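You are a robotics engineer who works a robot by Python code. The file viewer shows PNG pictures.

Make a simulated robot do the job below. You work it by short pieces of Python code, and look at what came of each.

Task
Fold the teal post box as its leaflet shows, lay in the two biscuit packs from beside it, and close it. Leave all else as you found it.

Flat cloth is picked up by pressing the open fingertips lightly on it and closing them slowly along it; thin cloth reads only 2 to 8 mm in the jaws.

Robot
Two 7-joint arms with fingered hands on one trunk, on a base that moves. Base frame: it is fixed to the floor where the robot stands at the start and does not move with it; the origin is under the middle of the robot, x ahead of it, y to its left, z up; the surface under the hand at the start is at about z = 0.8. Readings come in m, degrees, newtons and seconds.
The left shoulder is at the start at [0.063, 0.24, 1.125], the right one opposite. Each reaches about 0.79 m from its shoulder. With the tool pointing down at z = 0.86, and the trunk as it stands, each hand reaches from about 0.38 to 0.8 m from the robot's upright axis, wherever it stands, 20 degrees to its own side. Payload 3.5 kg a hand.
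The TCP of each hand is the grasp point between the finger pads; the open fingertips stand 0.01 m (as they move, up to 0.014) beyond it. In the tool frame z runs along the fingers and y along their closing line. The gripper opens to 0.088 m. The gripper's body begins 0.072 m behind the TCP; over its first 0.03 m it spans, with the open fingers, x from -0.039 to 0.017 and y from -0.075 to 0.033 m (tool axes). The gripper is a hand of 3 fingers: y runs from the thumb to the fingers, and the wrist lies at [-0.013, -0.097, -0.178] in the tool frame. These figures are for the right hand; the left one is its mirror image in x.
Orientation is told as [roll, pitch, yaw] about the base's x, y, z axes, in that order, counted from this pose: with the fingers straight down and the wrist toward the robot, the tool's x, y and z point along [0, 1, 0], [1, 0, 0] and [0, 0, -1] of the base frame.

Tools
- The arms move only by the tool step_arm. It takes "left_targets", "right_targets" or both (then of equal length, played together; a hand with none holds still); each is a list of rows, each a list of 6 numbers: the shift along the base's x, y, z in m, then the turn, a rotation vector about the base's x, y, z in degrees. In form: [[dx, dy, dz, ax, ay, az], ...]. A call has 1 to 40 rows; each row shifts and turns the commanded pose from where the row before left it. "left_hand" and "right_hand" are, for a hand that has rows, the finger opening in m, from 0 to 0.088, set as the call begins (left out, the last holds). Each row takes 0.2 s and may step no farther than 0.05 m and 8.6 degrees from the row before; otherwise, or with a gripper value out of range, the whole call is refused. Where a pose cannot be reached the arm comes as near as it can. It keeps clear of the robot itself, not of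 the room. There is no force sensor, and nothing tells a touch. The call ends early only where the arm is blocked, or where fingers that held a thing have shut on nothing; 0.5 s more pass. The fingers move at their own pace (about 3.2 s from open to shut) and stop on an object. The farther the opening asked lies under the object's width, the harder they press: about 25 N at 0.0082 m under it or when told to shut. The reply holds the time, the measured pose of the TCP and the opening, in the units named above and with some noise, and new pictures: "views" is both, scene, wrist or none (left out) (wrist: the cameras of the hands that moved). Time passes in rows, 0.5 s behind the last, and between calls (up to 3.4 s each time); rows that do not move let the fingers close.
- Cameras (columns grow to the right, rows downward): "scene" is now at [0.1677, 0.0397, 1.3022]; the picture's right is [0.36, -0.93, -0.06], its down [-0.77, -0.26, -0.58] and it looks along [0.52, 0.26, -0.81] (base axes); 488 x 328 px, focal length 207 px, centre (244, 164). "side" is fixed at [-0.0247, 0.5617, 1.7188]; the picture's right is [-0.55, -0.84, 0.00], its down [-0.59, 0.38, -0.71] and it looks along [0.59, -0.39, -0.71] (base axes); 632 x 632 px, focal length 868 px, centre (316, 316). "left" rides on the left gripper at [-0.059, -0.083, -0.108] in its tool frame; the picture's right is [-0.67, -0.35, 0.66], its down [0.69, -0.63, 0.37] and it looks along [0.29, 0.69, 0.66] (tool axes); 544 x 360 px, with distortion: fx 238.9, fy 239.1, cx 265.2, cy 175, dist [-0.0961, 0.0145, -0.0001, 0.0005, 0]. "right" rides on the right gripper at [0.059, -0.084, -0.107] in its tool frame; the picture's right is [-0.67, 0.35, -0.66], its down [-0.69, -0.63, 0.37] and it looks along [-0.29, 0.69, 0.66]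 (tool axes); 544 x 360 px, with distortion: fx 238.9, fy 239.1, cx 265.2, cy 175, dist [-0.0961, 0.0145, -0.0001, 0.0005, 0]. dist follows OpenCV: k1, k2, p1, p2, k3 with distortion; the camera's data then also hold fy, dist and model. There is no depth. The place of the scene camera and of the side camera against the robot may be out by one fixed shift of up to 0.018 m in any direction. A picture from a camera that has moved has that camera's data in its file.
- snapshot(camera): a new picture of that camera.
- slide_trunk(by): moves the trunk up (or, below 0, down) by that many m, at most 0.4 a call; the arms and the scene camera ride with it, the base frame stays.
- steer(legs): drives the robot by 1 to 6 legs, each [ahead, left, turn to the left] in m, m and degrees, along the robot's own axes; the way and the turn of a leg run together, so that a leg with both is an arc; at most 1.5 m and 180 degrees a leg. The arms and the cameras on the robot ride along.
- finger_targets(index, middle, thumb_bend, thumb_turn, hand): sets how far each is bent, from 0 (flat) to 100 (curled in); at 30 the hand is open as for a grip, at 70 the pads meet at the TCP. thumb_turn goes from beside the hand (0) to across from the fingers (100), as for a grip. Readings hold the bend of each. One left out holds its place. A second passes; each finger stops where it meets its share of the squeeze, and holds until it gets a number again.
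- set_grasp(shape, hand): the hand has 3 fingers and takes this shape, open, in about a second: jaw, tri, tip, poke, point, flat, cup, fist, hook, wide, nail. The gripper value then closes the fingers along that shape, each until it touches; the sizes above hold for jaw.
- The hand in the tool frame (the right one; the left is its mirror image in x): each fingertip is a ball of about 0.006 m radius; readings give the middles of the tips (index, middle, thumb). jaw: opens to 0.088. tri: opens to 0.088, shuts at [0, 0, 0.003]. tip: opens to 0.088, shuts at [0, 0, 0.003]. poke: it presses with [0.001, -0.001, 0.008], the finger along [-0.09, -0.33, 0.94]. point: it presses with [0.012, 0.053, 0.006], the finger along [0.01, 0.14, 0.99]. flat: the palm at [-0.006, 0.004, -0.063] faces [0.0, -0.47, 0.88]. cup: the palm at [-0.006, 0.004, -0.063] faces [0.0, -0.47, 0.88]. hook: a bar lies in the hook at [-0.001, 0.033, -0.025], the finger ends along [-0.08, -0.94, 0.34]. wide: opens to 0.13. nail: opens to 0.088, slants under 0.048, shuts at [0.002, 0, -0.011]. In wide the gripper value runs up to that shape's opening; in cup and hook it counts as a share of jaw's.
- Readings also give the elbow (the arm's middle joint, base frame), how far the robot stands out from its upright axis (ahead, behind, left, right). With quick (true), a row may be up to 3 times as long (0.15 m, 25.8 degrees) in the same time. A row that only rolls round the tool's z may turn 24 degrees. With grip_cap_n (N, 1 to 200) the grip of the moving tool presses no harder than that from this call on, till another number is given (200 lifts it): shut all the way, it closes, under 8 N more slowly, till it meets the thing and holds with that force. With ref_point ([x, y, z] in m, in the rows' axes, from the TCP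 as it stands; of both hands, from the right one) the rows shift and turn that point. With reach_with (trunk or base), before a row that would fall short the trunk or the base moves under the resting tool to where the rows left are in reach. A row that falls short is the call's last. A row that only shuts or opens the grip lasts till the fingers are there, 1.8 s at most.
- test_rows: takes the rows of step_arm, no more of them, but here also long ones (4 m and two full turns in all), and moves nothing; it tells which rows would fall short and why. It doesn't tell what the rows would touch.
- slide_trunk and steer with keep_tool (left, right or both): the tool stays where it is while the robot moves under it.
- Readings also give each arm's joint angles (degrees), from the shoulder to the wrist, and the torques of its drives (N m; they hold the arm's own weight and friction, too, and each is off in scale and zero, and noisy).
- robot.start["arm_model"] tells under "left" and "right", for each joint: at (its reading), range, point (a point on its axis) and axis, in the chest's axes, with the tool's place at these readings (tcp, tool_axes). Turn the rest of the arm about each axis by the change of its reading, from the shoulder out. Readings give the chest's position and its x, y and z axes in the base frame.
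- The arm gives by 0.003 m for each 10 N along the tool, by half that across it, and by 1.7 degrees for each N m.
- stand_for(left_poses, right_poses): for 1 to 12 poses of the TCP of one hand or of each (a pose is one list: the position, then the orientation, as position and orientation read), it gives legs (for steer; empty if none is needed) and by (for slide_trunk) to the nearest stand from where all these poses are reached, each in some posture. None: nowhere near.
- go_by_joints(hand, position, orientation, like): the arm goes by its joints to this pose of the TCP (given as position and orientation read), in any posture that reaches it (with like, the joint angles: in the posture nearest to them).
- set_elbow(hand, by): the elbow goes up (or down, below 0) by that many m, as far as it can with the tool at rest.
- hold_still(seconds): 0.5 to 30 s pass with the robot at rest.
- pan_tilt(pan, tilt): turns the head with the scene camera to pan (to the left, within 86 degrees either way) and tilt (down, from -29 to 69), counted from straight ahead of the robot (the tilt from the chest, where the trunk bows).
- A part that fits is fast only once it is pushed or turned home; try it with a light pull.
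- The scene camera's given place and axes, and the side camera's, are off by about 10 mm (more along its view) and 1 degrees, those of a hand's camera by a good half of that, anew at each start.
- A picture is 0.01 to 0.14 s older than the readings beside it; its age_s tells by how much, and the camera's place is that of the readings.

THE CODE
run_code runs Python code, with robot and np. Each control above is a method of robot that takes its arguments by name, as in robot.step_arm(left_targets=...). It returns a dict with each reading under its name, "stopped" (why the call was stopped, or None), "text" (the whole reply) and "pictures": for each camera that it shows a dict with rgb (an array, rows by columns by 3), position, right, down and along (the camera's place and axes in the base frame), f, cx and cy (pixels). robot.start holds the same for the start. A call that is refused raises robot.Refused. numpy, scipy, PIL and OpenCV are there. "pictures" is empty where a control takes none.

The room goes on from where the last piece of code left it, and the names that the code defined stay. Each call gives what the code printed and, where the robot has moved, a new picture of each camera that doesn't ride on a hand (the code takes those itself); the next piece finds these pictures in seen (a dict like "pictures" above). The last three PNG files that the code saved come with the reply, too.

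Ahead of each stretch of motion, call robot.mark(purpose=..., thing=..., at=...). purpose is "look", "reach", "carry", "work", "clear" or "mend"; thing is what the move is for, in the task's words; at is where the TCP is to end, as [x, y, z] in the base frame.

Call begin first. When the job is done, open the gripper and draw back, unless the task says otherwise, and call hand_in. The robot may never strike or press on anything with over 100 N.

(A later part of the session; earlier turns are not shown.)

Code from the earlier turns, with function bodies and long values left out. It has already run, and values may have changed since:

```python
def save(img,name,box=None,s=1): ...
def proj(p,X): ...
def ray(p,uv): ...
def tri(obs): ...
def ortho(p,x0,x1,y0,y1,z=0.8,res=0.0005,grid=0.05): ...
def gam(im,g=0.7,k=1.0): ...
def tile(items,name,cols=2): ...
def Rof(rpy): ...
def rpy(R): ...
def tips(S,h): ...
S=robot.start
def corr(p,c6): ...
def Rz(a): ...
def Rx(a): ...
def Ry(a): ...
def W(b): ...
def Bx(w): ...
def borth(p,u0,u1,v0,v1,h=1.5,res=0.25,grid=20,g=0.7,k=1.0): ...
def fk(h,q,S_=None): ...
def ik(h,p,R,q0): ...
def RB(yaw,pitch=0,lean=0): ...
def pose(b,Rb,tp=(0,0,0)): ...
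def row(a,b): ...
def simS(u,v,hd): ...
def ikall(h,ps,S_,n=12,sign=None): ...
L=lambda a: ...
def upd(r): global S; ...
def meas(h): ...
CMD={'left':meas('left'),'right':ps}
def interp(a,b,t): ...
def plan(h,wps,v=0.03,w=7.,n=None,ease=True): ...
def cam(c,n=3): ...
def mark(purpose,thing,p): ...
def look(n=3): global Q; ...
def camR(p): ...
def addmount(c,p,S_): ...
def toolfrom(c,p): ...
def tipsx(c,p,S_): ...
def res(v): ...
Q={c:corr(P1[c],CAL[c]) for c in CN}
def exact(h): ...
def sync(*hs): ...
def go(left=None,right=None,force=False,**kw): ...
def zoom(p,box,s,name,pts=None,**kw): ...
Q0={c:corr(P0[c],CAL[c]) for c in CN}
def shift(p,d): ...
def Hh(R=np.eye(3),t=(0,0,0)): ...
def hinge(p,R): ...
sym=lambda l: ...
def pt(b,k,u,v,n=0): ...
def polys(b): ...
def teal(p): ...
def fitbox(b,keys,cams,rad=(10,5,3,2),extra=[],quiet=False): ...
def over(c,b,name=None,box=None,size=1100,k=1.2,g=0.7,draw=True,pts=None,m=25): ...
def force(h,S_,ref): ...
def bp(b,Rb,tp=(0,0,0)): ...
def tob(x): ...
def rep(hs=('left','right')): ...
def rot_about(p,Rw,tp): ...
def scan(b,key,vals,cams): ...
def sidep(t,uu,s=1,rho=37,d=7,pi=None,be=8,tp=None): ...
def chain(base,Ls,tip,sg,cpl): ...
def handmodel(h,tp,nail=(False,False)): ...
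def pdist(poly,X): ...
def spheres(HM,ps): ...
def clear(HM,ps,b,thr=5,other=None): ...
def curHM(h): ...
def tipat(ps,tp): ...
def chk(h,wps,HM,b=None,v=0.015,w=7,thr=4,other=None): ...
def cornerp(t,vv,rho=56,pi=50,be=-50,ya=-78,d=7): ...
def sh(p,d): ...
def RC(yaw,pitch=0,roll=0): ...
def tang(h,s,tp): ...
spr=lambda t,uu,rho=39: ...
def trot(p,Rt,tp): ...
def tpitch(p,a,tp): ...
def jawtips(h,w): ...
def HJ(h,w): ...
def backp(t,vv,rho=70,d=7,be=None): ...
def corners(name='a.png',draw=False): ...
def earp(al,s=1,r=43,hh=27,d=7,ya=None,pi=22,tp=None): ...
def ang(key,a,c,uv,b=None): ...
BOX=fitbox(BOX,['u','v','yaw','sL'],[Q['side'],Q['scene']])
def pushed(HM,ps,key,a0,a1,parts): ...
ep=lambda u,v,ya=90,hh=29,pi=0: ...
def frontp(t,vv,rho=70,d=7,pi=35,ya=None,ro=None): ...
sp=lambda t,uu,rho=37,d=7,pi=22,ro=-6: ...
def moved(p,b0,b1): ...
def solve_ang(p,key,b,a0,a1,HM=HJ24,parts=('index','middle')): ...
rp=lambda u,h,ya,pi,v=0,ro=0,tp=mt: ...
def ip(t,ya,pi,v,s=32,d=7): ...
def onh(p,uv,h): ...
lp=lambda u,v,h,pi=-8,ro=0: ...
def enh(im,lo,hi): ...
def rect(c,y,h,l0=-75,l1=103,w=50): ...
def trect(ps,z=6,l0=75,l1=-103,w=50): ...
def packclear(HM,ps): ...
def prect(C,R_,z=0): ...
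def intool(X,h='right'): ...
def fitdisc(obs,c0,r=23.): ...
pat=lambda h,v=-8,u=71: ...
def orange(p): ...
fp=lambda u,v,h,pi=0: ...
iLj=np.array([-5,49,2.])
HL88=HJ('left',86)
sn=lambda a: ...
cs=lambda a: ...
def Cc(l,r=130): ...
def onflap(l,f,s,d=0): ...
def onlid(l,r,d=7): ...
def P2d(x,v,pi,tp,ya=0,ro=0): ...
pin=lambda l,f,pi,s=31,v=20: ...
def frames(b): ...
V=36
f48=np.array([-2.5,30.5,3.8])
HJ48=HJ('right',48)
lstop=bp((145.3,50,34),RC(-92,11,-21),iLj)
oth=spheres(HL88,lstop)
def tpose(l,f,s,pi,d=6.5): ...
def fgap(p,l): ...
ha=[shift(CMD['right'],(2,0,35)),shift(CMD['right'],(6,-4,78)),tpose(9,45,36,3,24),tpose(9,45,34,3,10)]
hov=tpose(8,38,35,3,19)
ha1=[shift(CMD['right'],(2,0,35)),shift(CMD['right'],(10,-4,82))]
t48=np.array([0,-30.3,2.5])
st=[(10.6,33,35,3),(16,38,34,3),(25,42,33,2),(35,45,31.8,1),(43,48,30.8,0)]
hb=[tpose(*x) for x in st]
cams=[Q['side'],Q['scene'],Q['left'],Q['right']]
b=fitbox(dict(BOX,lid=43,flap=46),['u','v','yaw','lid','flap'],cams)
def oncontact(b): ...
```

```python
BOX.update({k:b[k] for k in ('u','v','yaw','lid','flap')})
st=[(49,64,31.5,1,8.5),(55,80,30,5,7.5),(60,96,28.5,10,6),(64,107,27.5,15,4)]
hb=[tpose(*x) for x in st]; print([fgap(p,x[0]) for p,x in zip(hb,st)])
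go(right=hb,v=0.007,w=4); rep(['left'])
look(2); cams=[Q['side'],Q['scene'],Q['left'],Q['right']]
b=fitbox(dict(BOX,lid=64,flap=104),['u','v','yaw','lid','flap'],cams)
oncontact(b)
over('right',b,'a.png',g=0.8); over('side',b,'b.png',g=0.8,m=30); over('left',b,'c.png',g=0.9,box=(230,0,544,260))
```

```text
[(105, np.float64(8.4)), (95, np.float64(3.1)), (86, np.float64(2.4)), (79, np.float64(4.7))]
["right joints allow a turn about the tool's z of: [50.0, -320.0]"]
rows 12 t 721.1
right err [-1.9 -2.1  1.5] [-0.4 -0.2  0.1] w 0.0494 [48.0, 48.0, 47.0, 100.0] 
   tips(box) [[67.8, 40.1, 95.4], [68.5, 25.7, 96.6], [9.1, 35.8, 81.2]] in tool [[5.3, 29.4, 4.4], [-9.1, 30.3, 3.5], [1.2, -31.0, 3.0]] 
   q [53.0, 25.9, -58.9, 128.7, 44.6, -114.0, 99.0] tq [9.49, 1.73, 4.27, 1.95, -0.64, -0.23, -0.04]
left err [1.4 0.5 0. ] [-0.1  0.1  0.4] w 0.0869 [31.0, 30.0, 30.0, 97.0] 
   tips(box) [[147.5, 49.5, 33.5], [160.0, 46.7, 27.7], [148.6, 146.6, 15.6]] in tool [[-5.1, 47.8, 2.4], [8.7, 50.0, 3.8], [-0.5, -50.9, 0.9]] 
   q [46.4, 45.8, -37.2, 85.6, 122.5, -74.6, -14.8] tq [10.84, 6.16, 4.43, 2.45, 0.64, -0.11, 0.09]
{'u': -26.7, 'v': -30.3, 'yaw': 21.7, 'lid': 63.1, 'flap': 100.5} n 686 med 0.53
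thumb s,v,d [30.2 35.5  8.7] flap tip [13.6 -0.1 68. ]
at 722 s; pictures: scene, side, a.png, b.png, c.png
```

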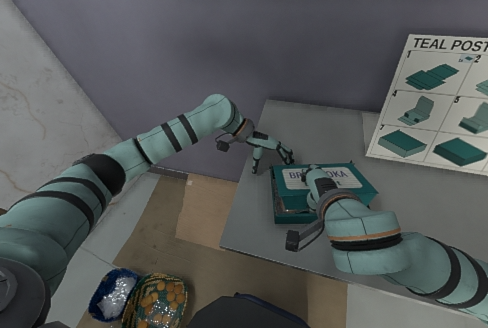

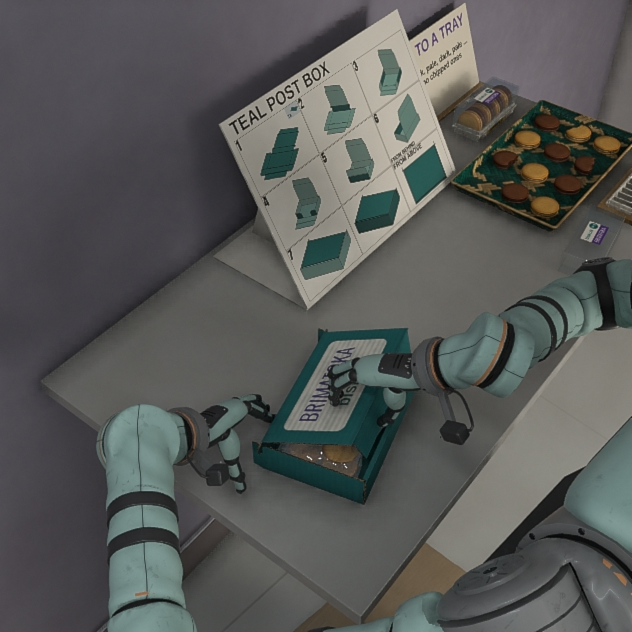

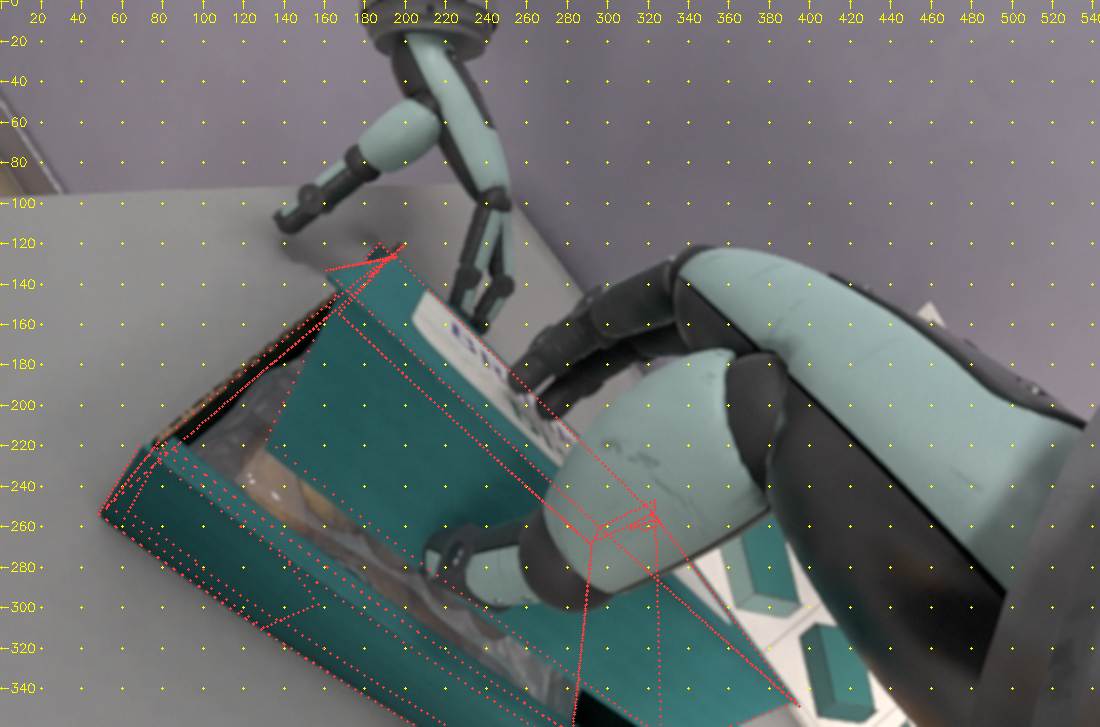

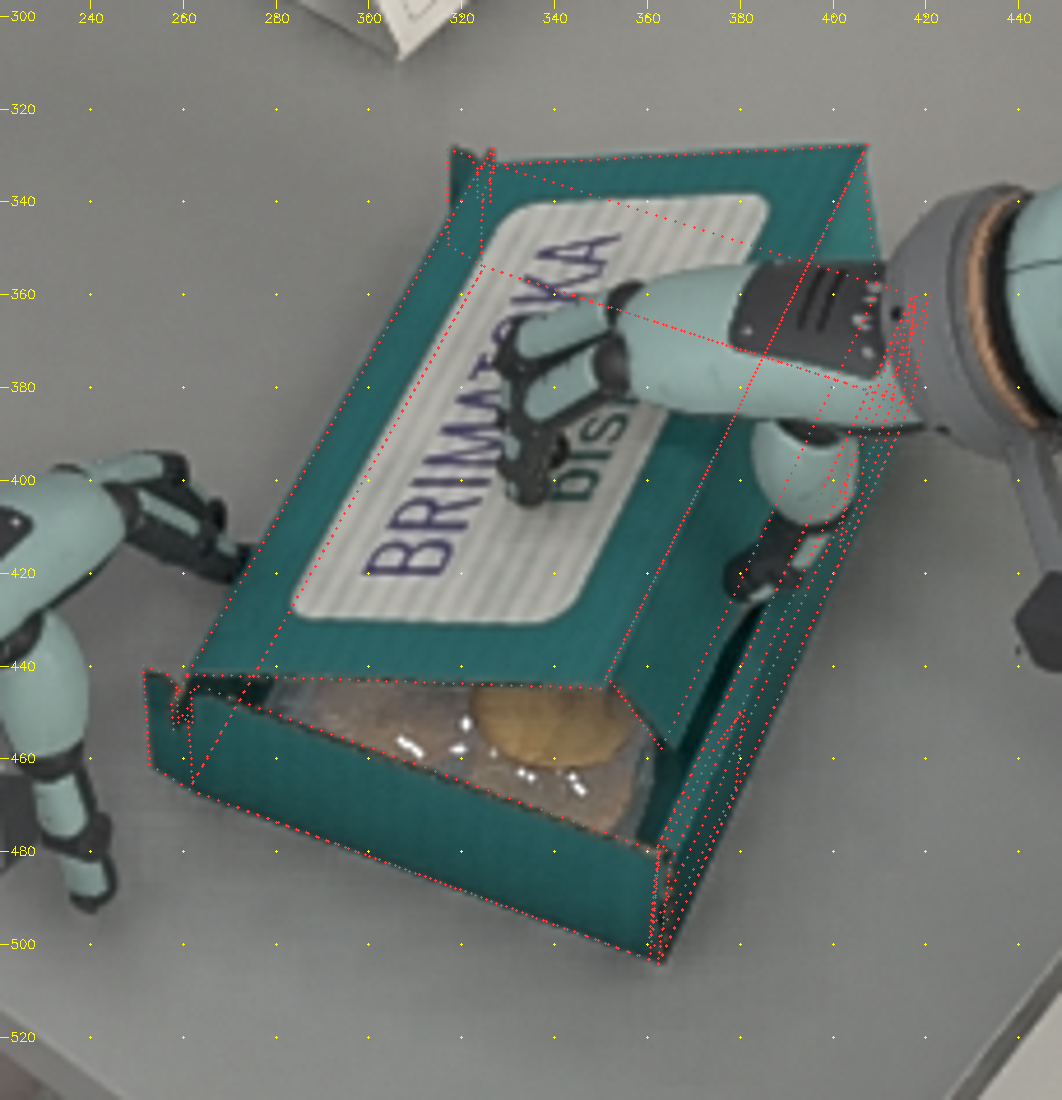

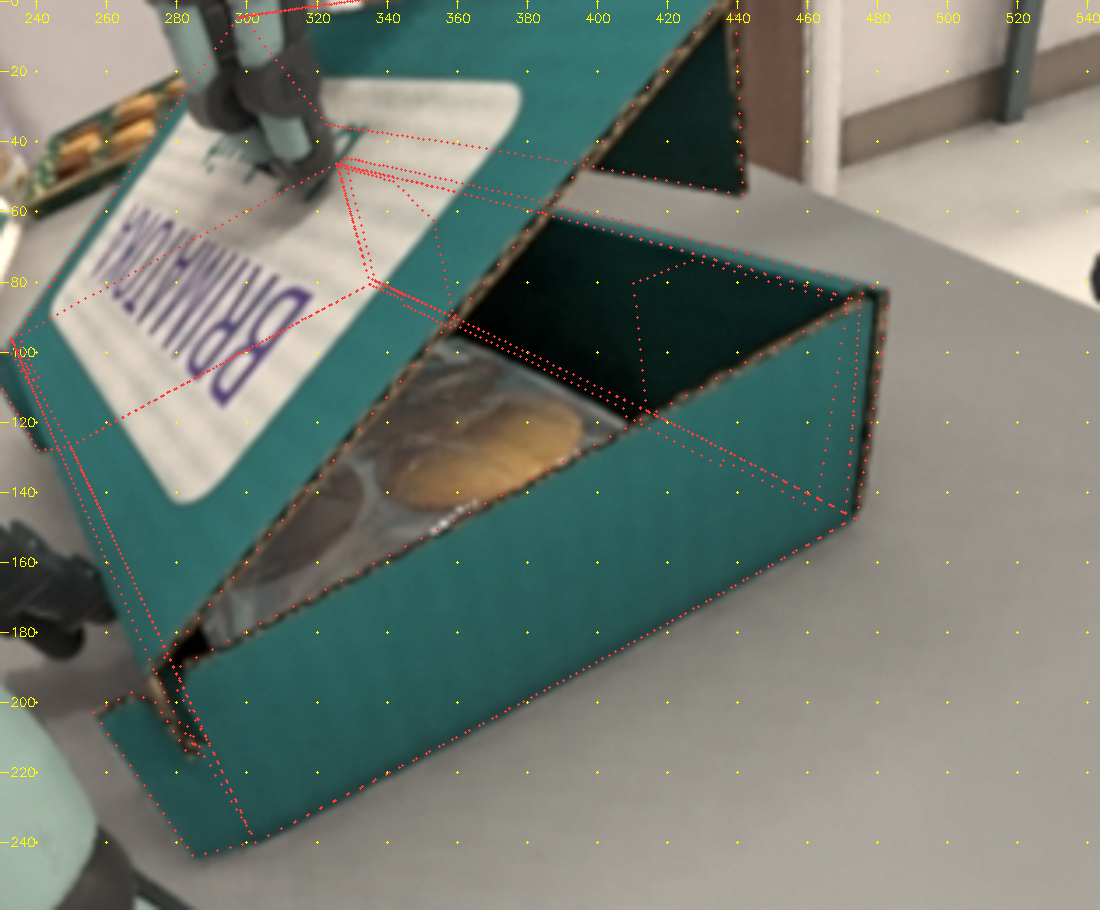

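```python
BOX.update({k:b[k] for k in ('u','v','yaw','lid','flap')})
x=tipat(CMD['right'],t48); q=np.array([x[0]-137.3,x[2]-49.9]); rho=np.linalg.norm(q); a0=np.degrees(np.arctan2(-q[0],q[1])); V=x[1]; print(x,rho,a0)
tp2=lambda da,dr,pi:P2d(Cc(a0+da,rho-dr),V,pi,t48)
hc=[tp2(3,2.5,18),tp2(9.2,3,23)]
print([(tipat(p,t48),tipat(p,f48)) for p in hc]); print(clear(HJ48,hc[-1],dict(BOX,lid=72,flap=103),4))
go(right=hc,v=0.005,w=3)
look(2); cams=[Q['side'],Q['scene'],Q['left'],Q['right']]
b=fitbox(dict(BOX,lid=72,flap=103),['u','v','yaw','lid','flap'],cams); BOX.update({k:b[k] for k in ('u','v','yaw','lid','flap')})
oncontact(b)
over('right',b,'a.png',g=0.7,box=(20,80,320,360),draw=False); over('left',b,'c.png',g=0.8,box=(370,20,520,160),draw=False)
```

```text
[ 7.8 36.1 80.4] 133.04322605830032 76.74715045739109
[(array([ 8.8, 36.1, 73.1]), array([67.1, 33.6, 90.7])), (array([ 7.6, 36.1, 59.1]), array([64.1, 33.6, 81.7]))]
['index17/lid- 0', 'middle17/lid- -1', 'thumb11/flap- -4', 'thumb11/inner- 3']
["right joints allow a turn about the tool's z of: [50.0, -90.0]"]
rows 5 t 722.9
right err [-1.4 -2.4  1. ] [-0.3 -0.1  0. ] w 0.0484 [48.0, 48.0, 50.0, 100.0] 
   tips(box) [[61.1, 39.8, 81.7], [61.6, 25.4, 82.9], [4.1, 34.3, 60.5]] in tool [[5.3, 29.4, 4.4], [-9.1, 30.3, 3.5], [0.0, -31.3, 1.6]] 
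   q [49.9, 28.7, -66.0, 129.4, 26.9, -105.1, 100.1] tq [8.99, 1.25, 4.35, 2.74, -0.5, -0.05, 0.05]
{'u': -26.5, 'v': -30.8, 'yaw': 22.0, 'lid': 72.8, 'flap': 109.5} n 709 med 0.53
thumb s,v,d [27.8 35.   9.3] flap tip [14.8  0.  46.1]
at 723 s; pictures: scene, side, a.png, c.png
```

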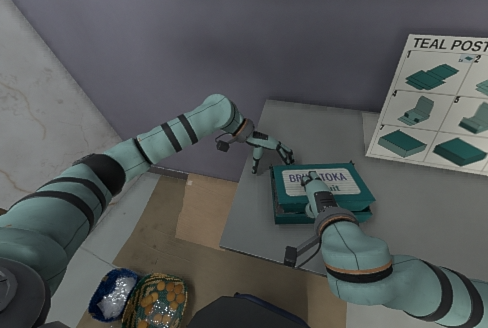

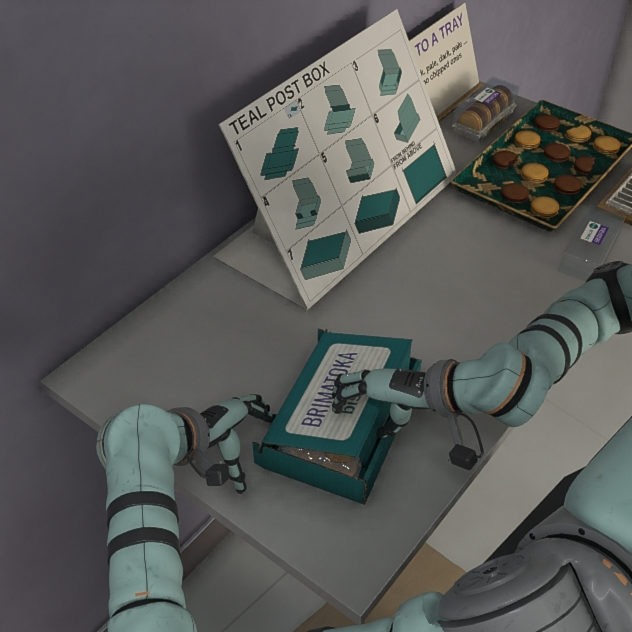

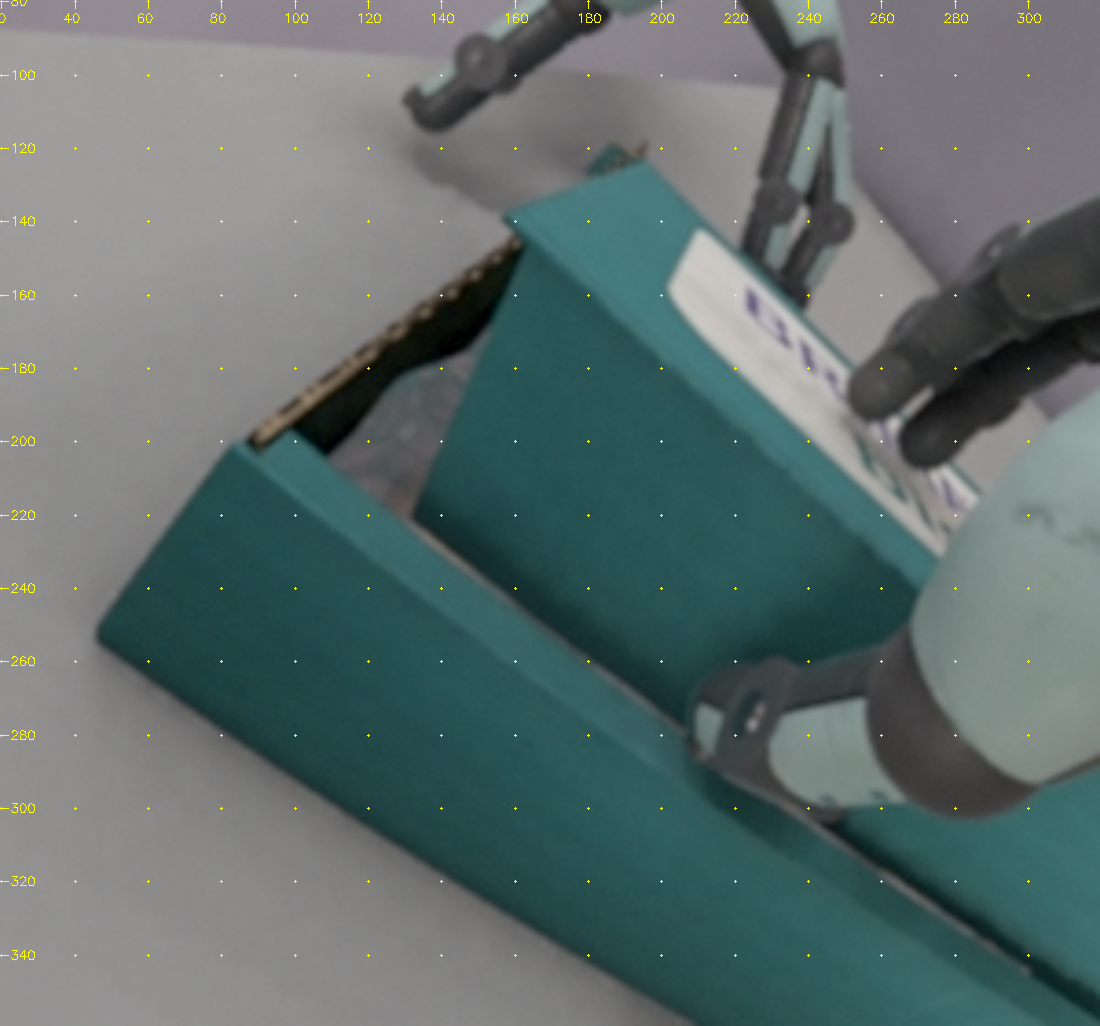

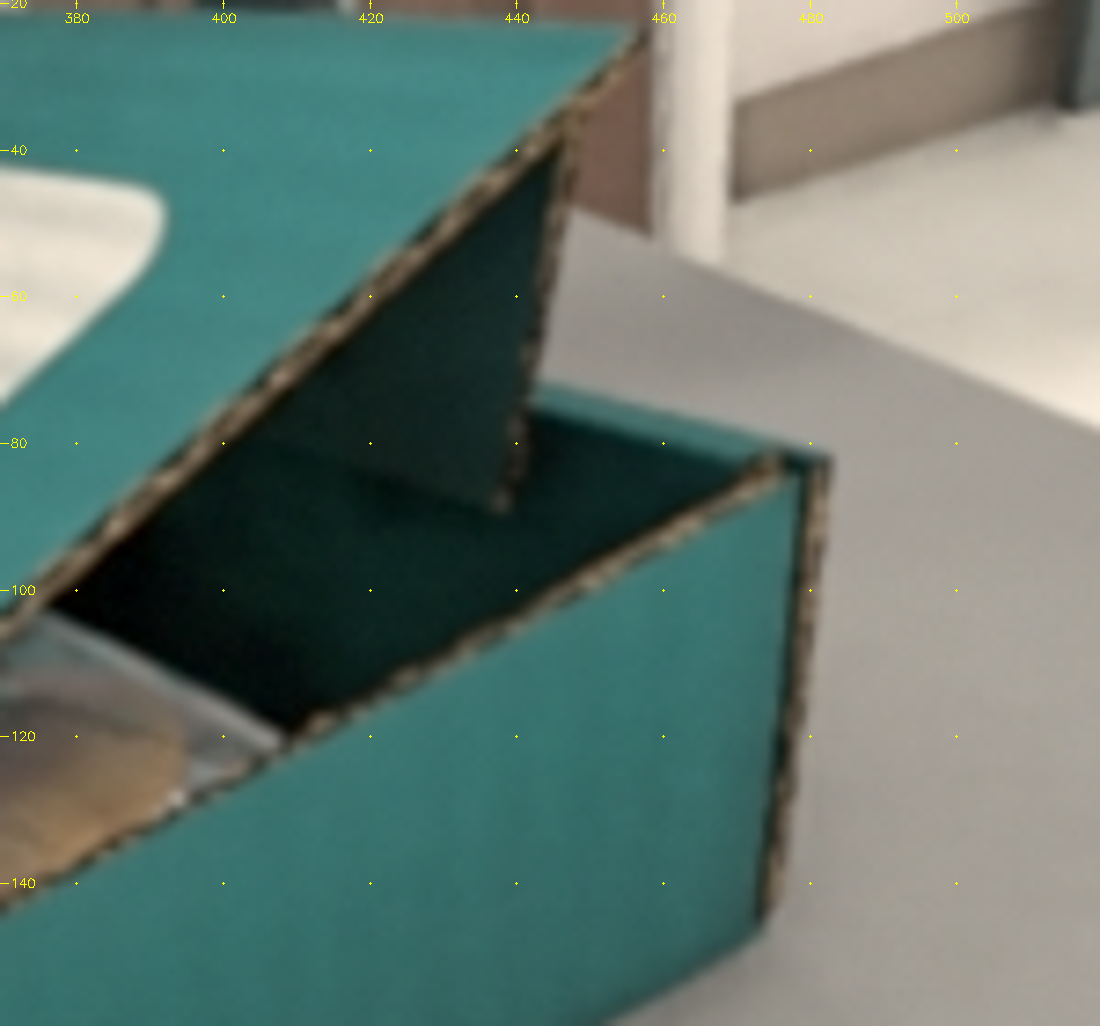

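```python
Vf=tipat(CMD['right'],f48)[1]
hd=[P2d(onlid(l,r,7),Vf,pi,f48) for l,r,pi in[(75,80,17.5),(79,81.5,11),(85,82,3),(91.5,82,-6)]]
print([np.round(tipat(p,t48)) for p in hd])
mark('work','lid of the teal post box',hd[-1]); tq0=S['right_joint torques']
go(right=hd,v=0.004,w=3.2); print(force('right',S,tq0))
look(2); cams=[Q['side'],Q['scene'],Q['left'],Q['right']]
b=fitbox(dict(BOX,lid=89,flap=91),['u','v','yaw'],cams)
over('right',b,'a.png',g=0.7,draw=False); over('side',b,'b.png',g=0.8,draw=False); over('left',b,'c.png',g=0.8,box=(220,0,544,260),draw=False)
```

```text
[array([ 4., 36., 60.]), array([-1., 36., 62.]), array([-5., 36., 62.]), array([-5., 36., 62.])]
["right joints allow a turn about the tool's z of: [20.0, -160.0]"]
rows 11 t 726.6
right err [-2.2 -1.7  0.1] [-0.1 -0.1 -0.1] w 0.0478 [48.0, 48.0, 48.0, 100.0] 
   tips(box) [[51.3, 40.7, 55.5], [52.3, 26.4, 55.2], [-7.3, 35.3, 61.8]] in tool [[5.2, 29.3, 3.2], [-9.1, 30.3, 3.5], [-0.3, -29.6, 3.1]] 
   q [54.3, 21.0, -52.6, 118.6, 70.8, -126.0, 100.8] tq [8.73, 0.13, 3.96, 2.82, -0.12, -0.03, -0.03]
[ 0.6803 -2.1054  0.9716]
{'u': -28.8, 'v': -31.5, 'yaw': 21.9} n 818 med 0.57
at 727 s; pictures: scene, side, a.png, b.png, c.png
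```

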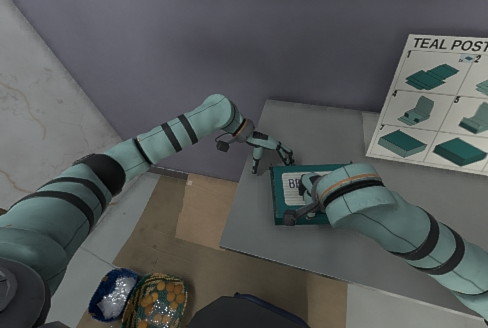

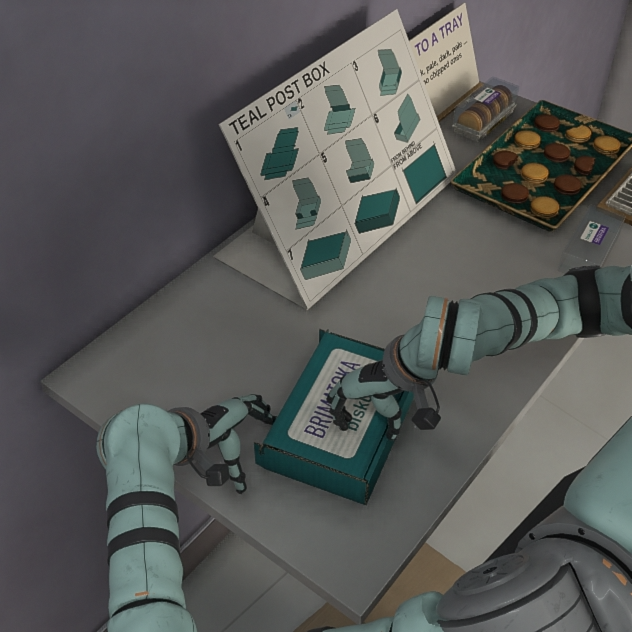

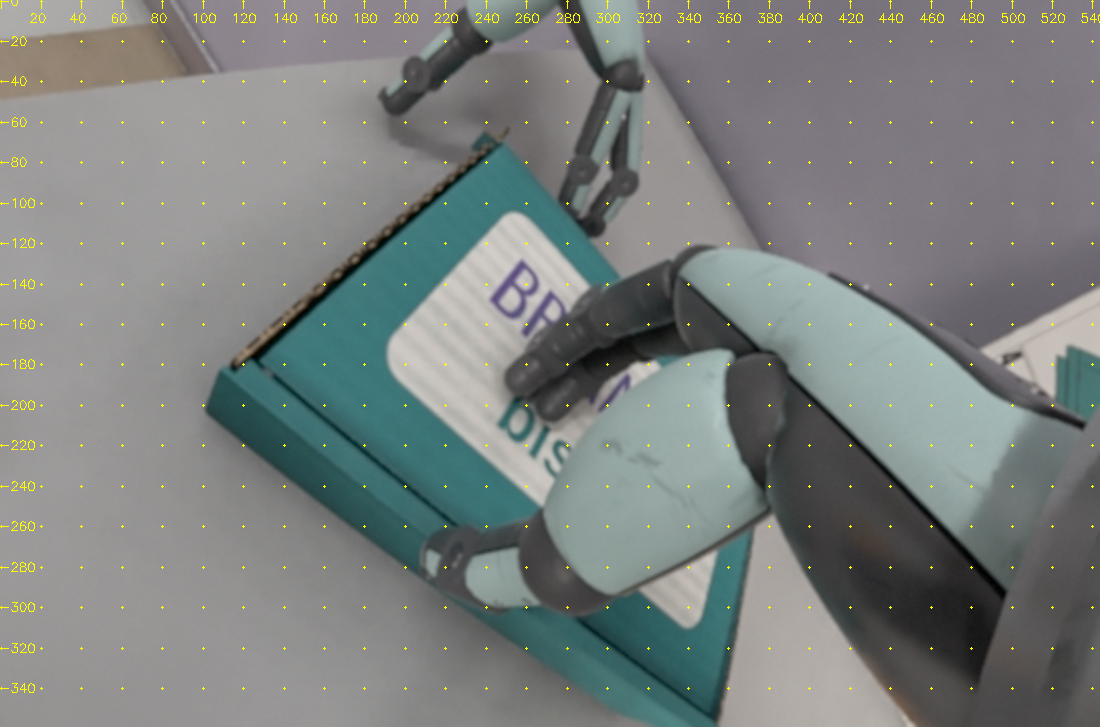

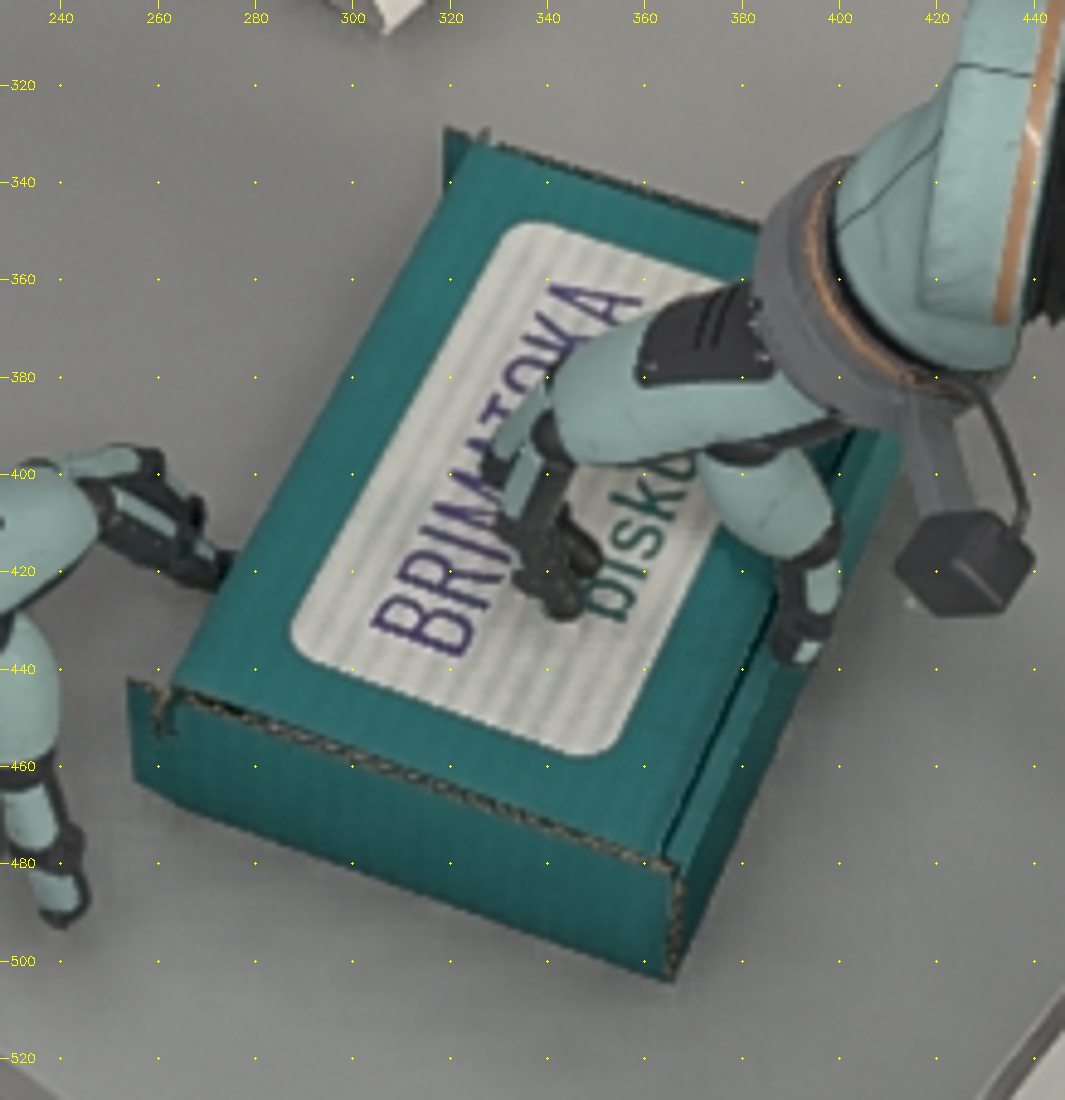

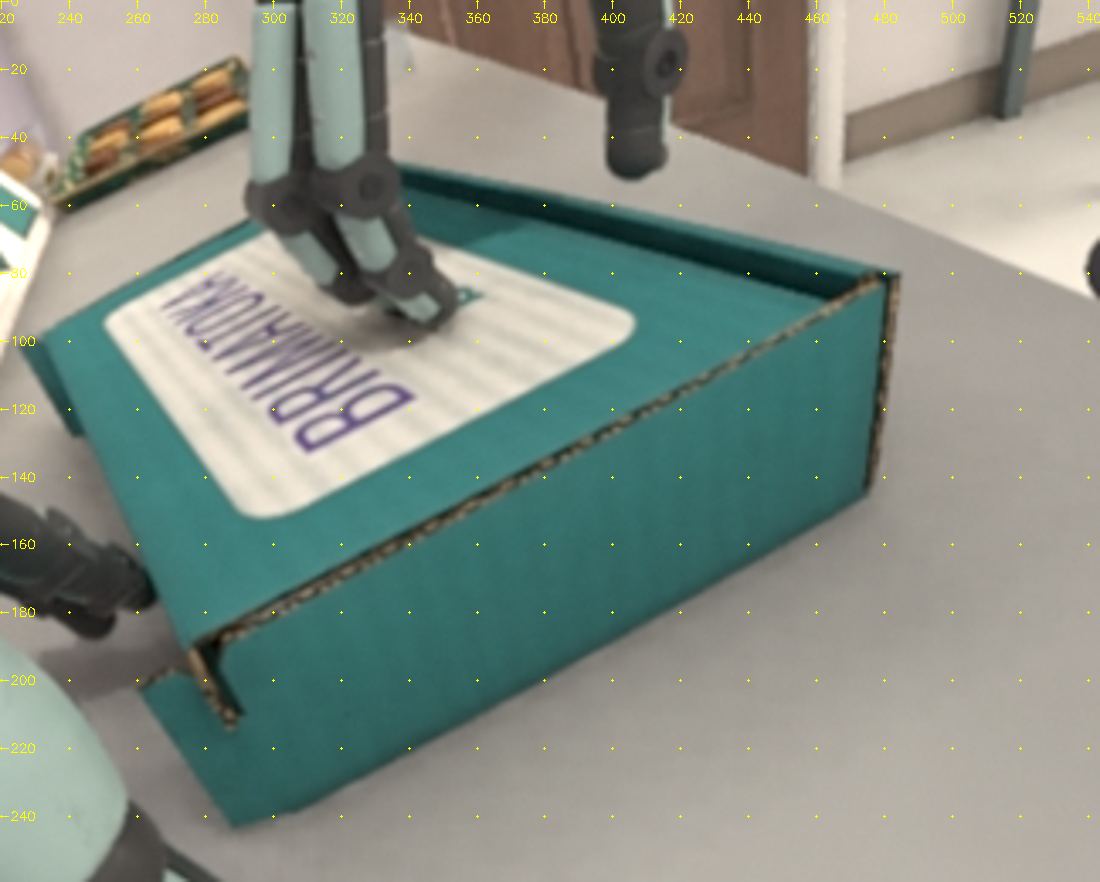

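```python
BOX.update({k:b[k] for k in ('u','v','yaw')}); BOX.update(lid=92,flap=88); Qpress=dict(Q)
upd(robot.hold_still(seconds=2))
rout=pose((-10,-215,170),RC(50,8,0))
mark('clear','teal post box',rout)
r1=P2d((53,92),Vf-4,0,f48)
go(right=[sh(CMD['right'],(0,0,12)),r1],rh=0.088,v=0.008,quiet=True)
upd(robot.hold_still(seconds=3))
look(2)
tile([(Qpress['left'],(230,20,500,250),3.5,dict(k=1.2,g=0.8)),(Q['left'],(230,20,500,250),3.5,dict(k=1.2,g=0.8))],'a.png',cols=1)
over('right',BOX,'b.png',g=0.7,draw=False)
```

```text
["right joints allow a turn about the tool's z of: [20.0, -170.0]"]
at 733 s; pictures: scene, side, a.png, b.png
```

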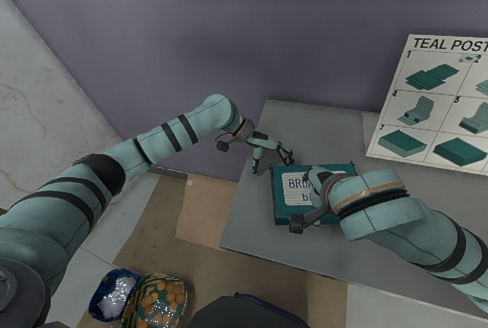

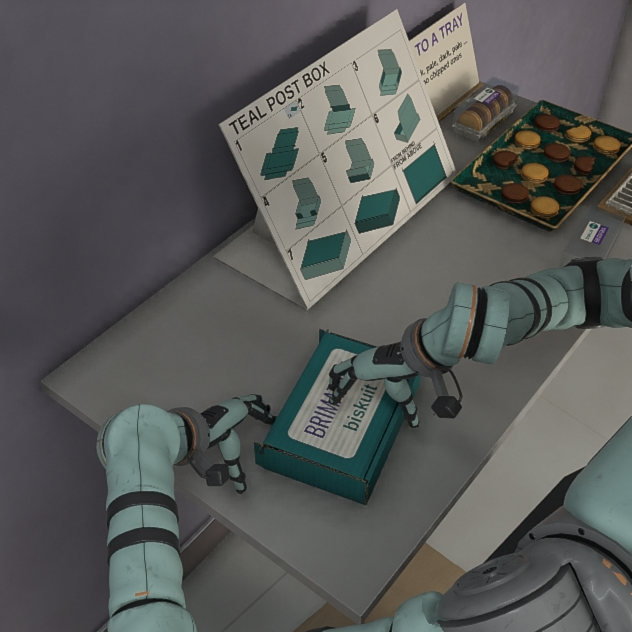

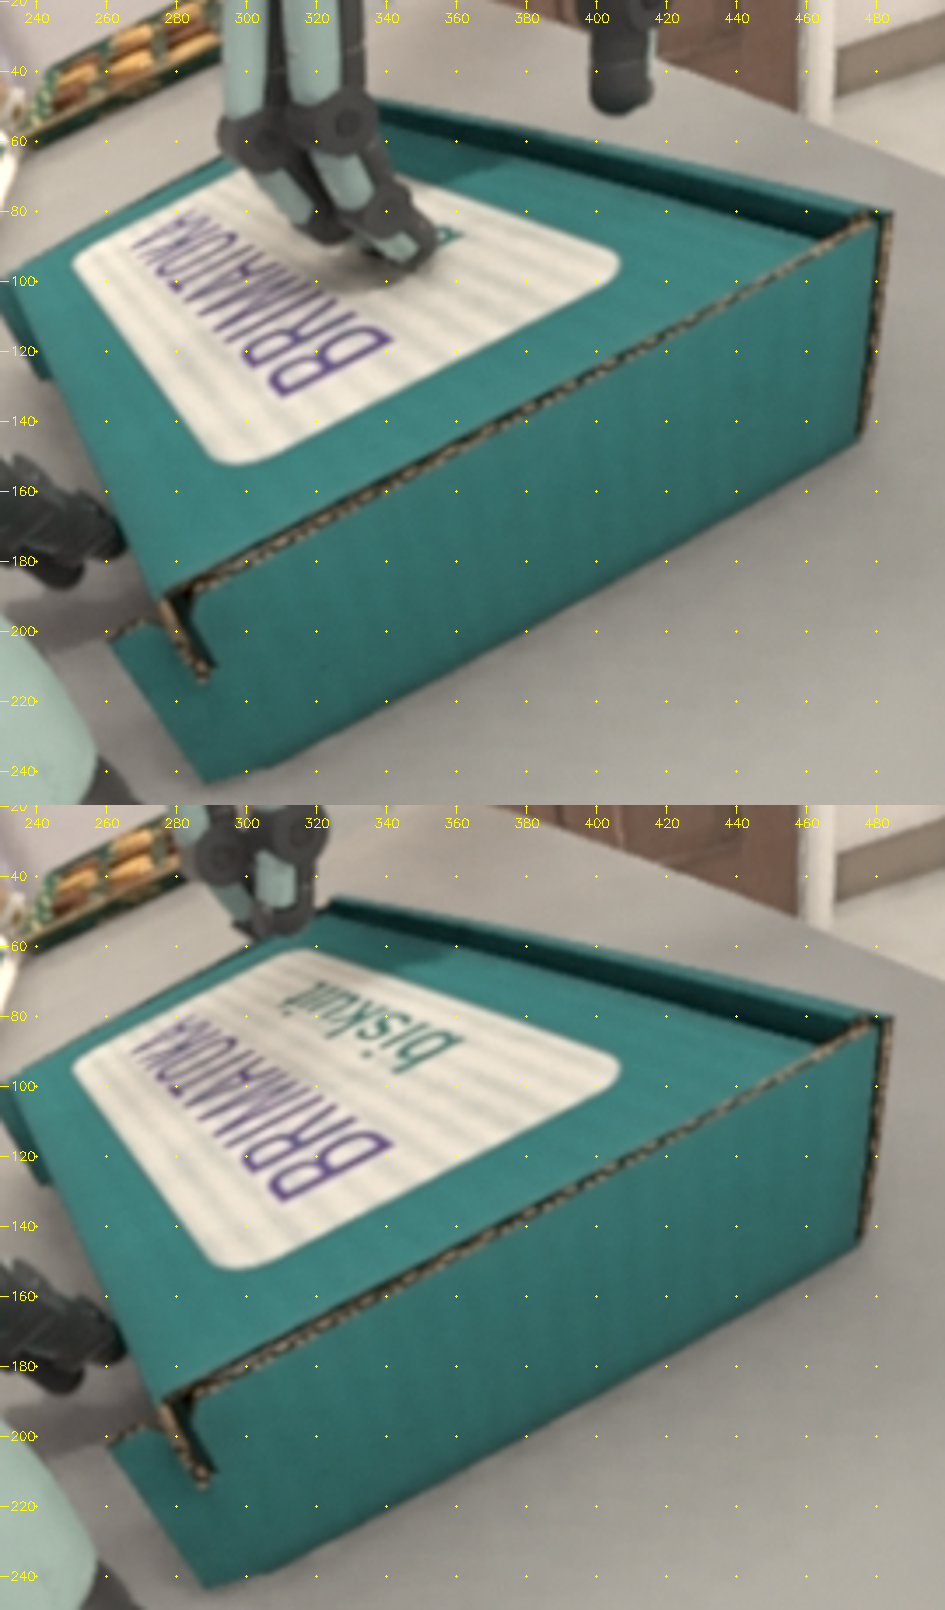

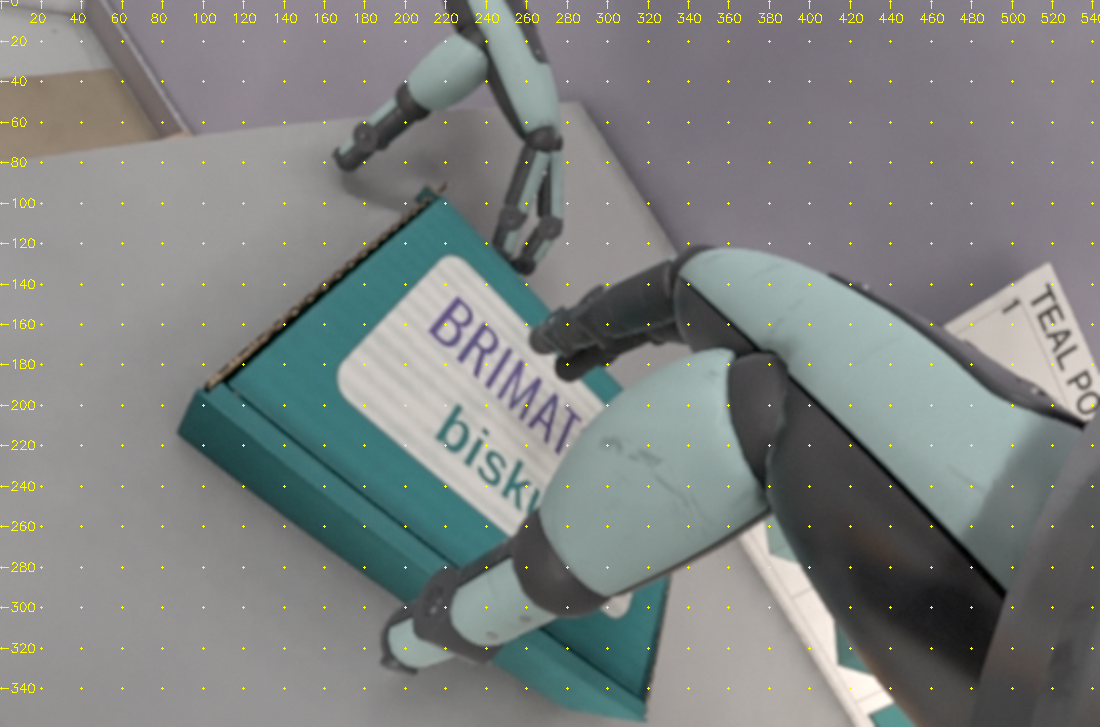

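```python
lout=pose((10,260,170),RC(-50,8,0))
lw=[sh(CMD['left'],(16,6,20)),sh(CMD['left'],(18,40,75)),lout]
rw=[sh(CMD['right'],(-5,-30,45)),rout]
chk('left',lw,HL88,BOX); chk('right',rw,HJ('right',88),BOX)
mark('clear','teal post box',rout)
go(left=lw,right=rw,lh=0.088,rh=0.088,v=0.022,quiet=True)
upd(robot.hold_still(seconds=10)); look(2); cams=[Q['side'],Q['scene'],Q['left'],Q['right']]
b=fitbox(BOX,['u','v','yaw','back','front','sL','sR'],cams,rad=(5,3,2))
save(np.hstack([Q0['side']['rgb'],Q['side']['rgb']]),'a.png',s=1.2)
over('side',b,'b.png',g=0.8,draw=False); over('scene',b,'c.png',g=0.8,draw=False,m=12)
```

```text
left 1 / 19 ['index17/back- 3']
["left joints allow a turn about the tool's z of: [80.0, -100.0]", "right joints allow a turn about the tool's z of: [30.0, -100.0]"]
{'u': -29.7, 'v': -32.4, 'yaw': 22.1, 'back': 87.1, 'front': 96.7, 'sL': 89.3, 'sR': 91.5} n 1181 med 0.43
at 746 s; pictures: scene, side, a.png, b.png, c.png
```

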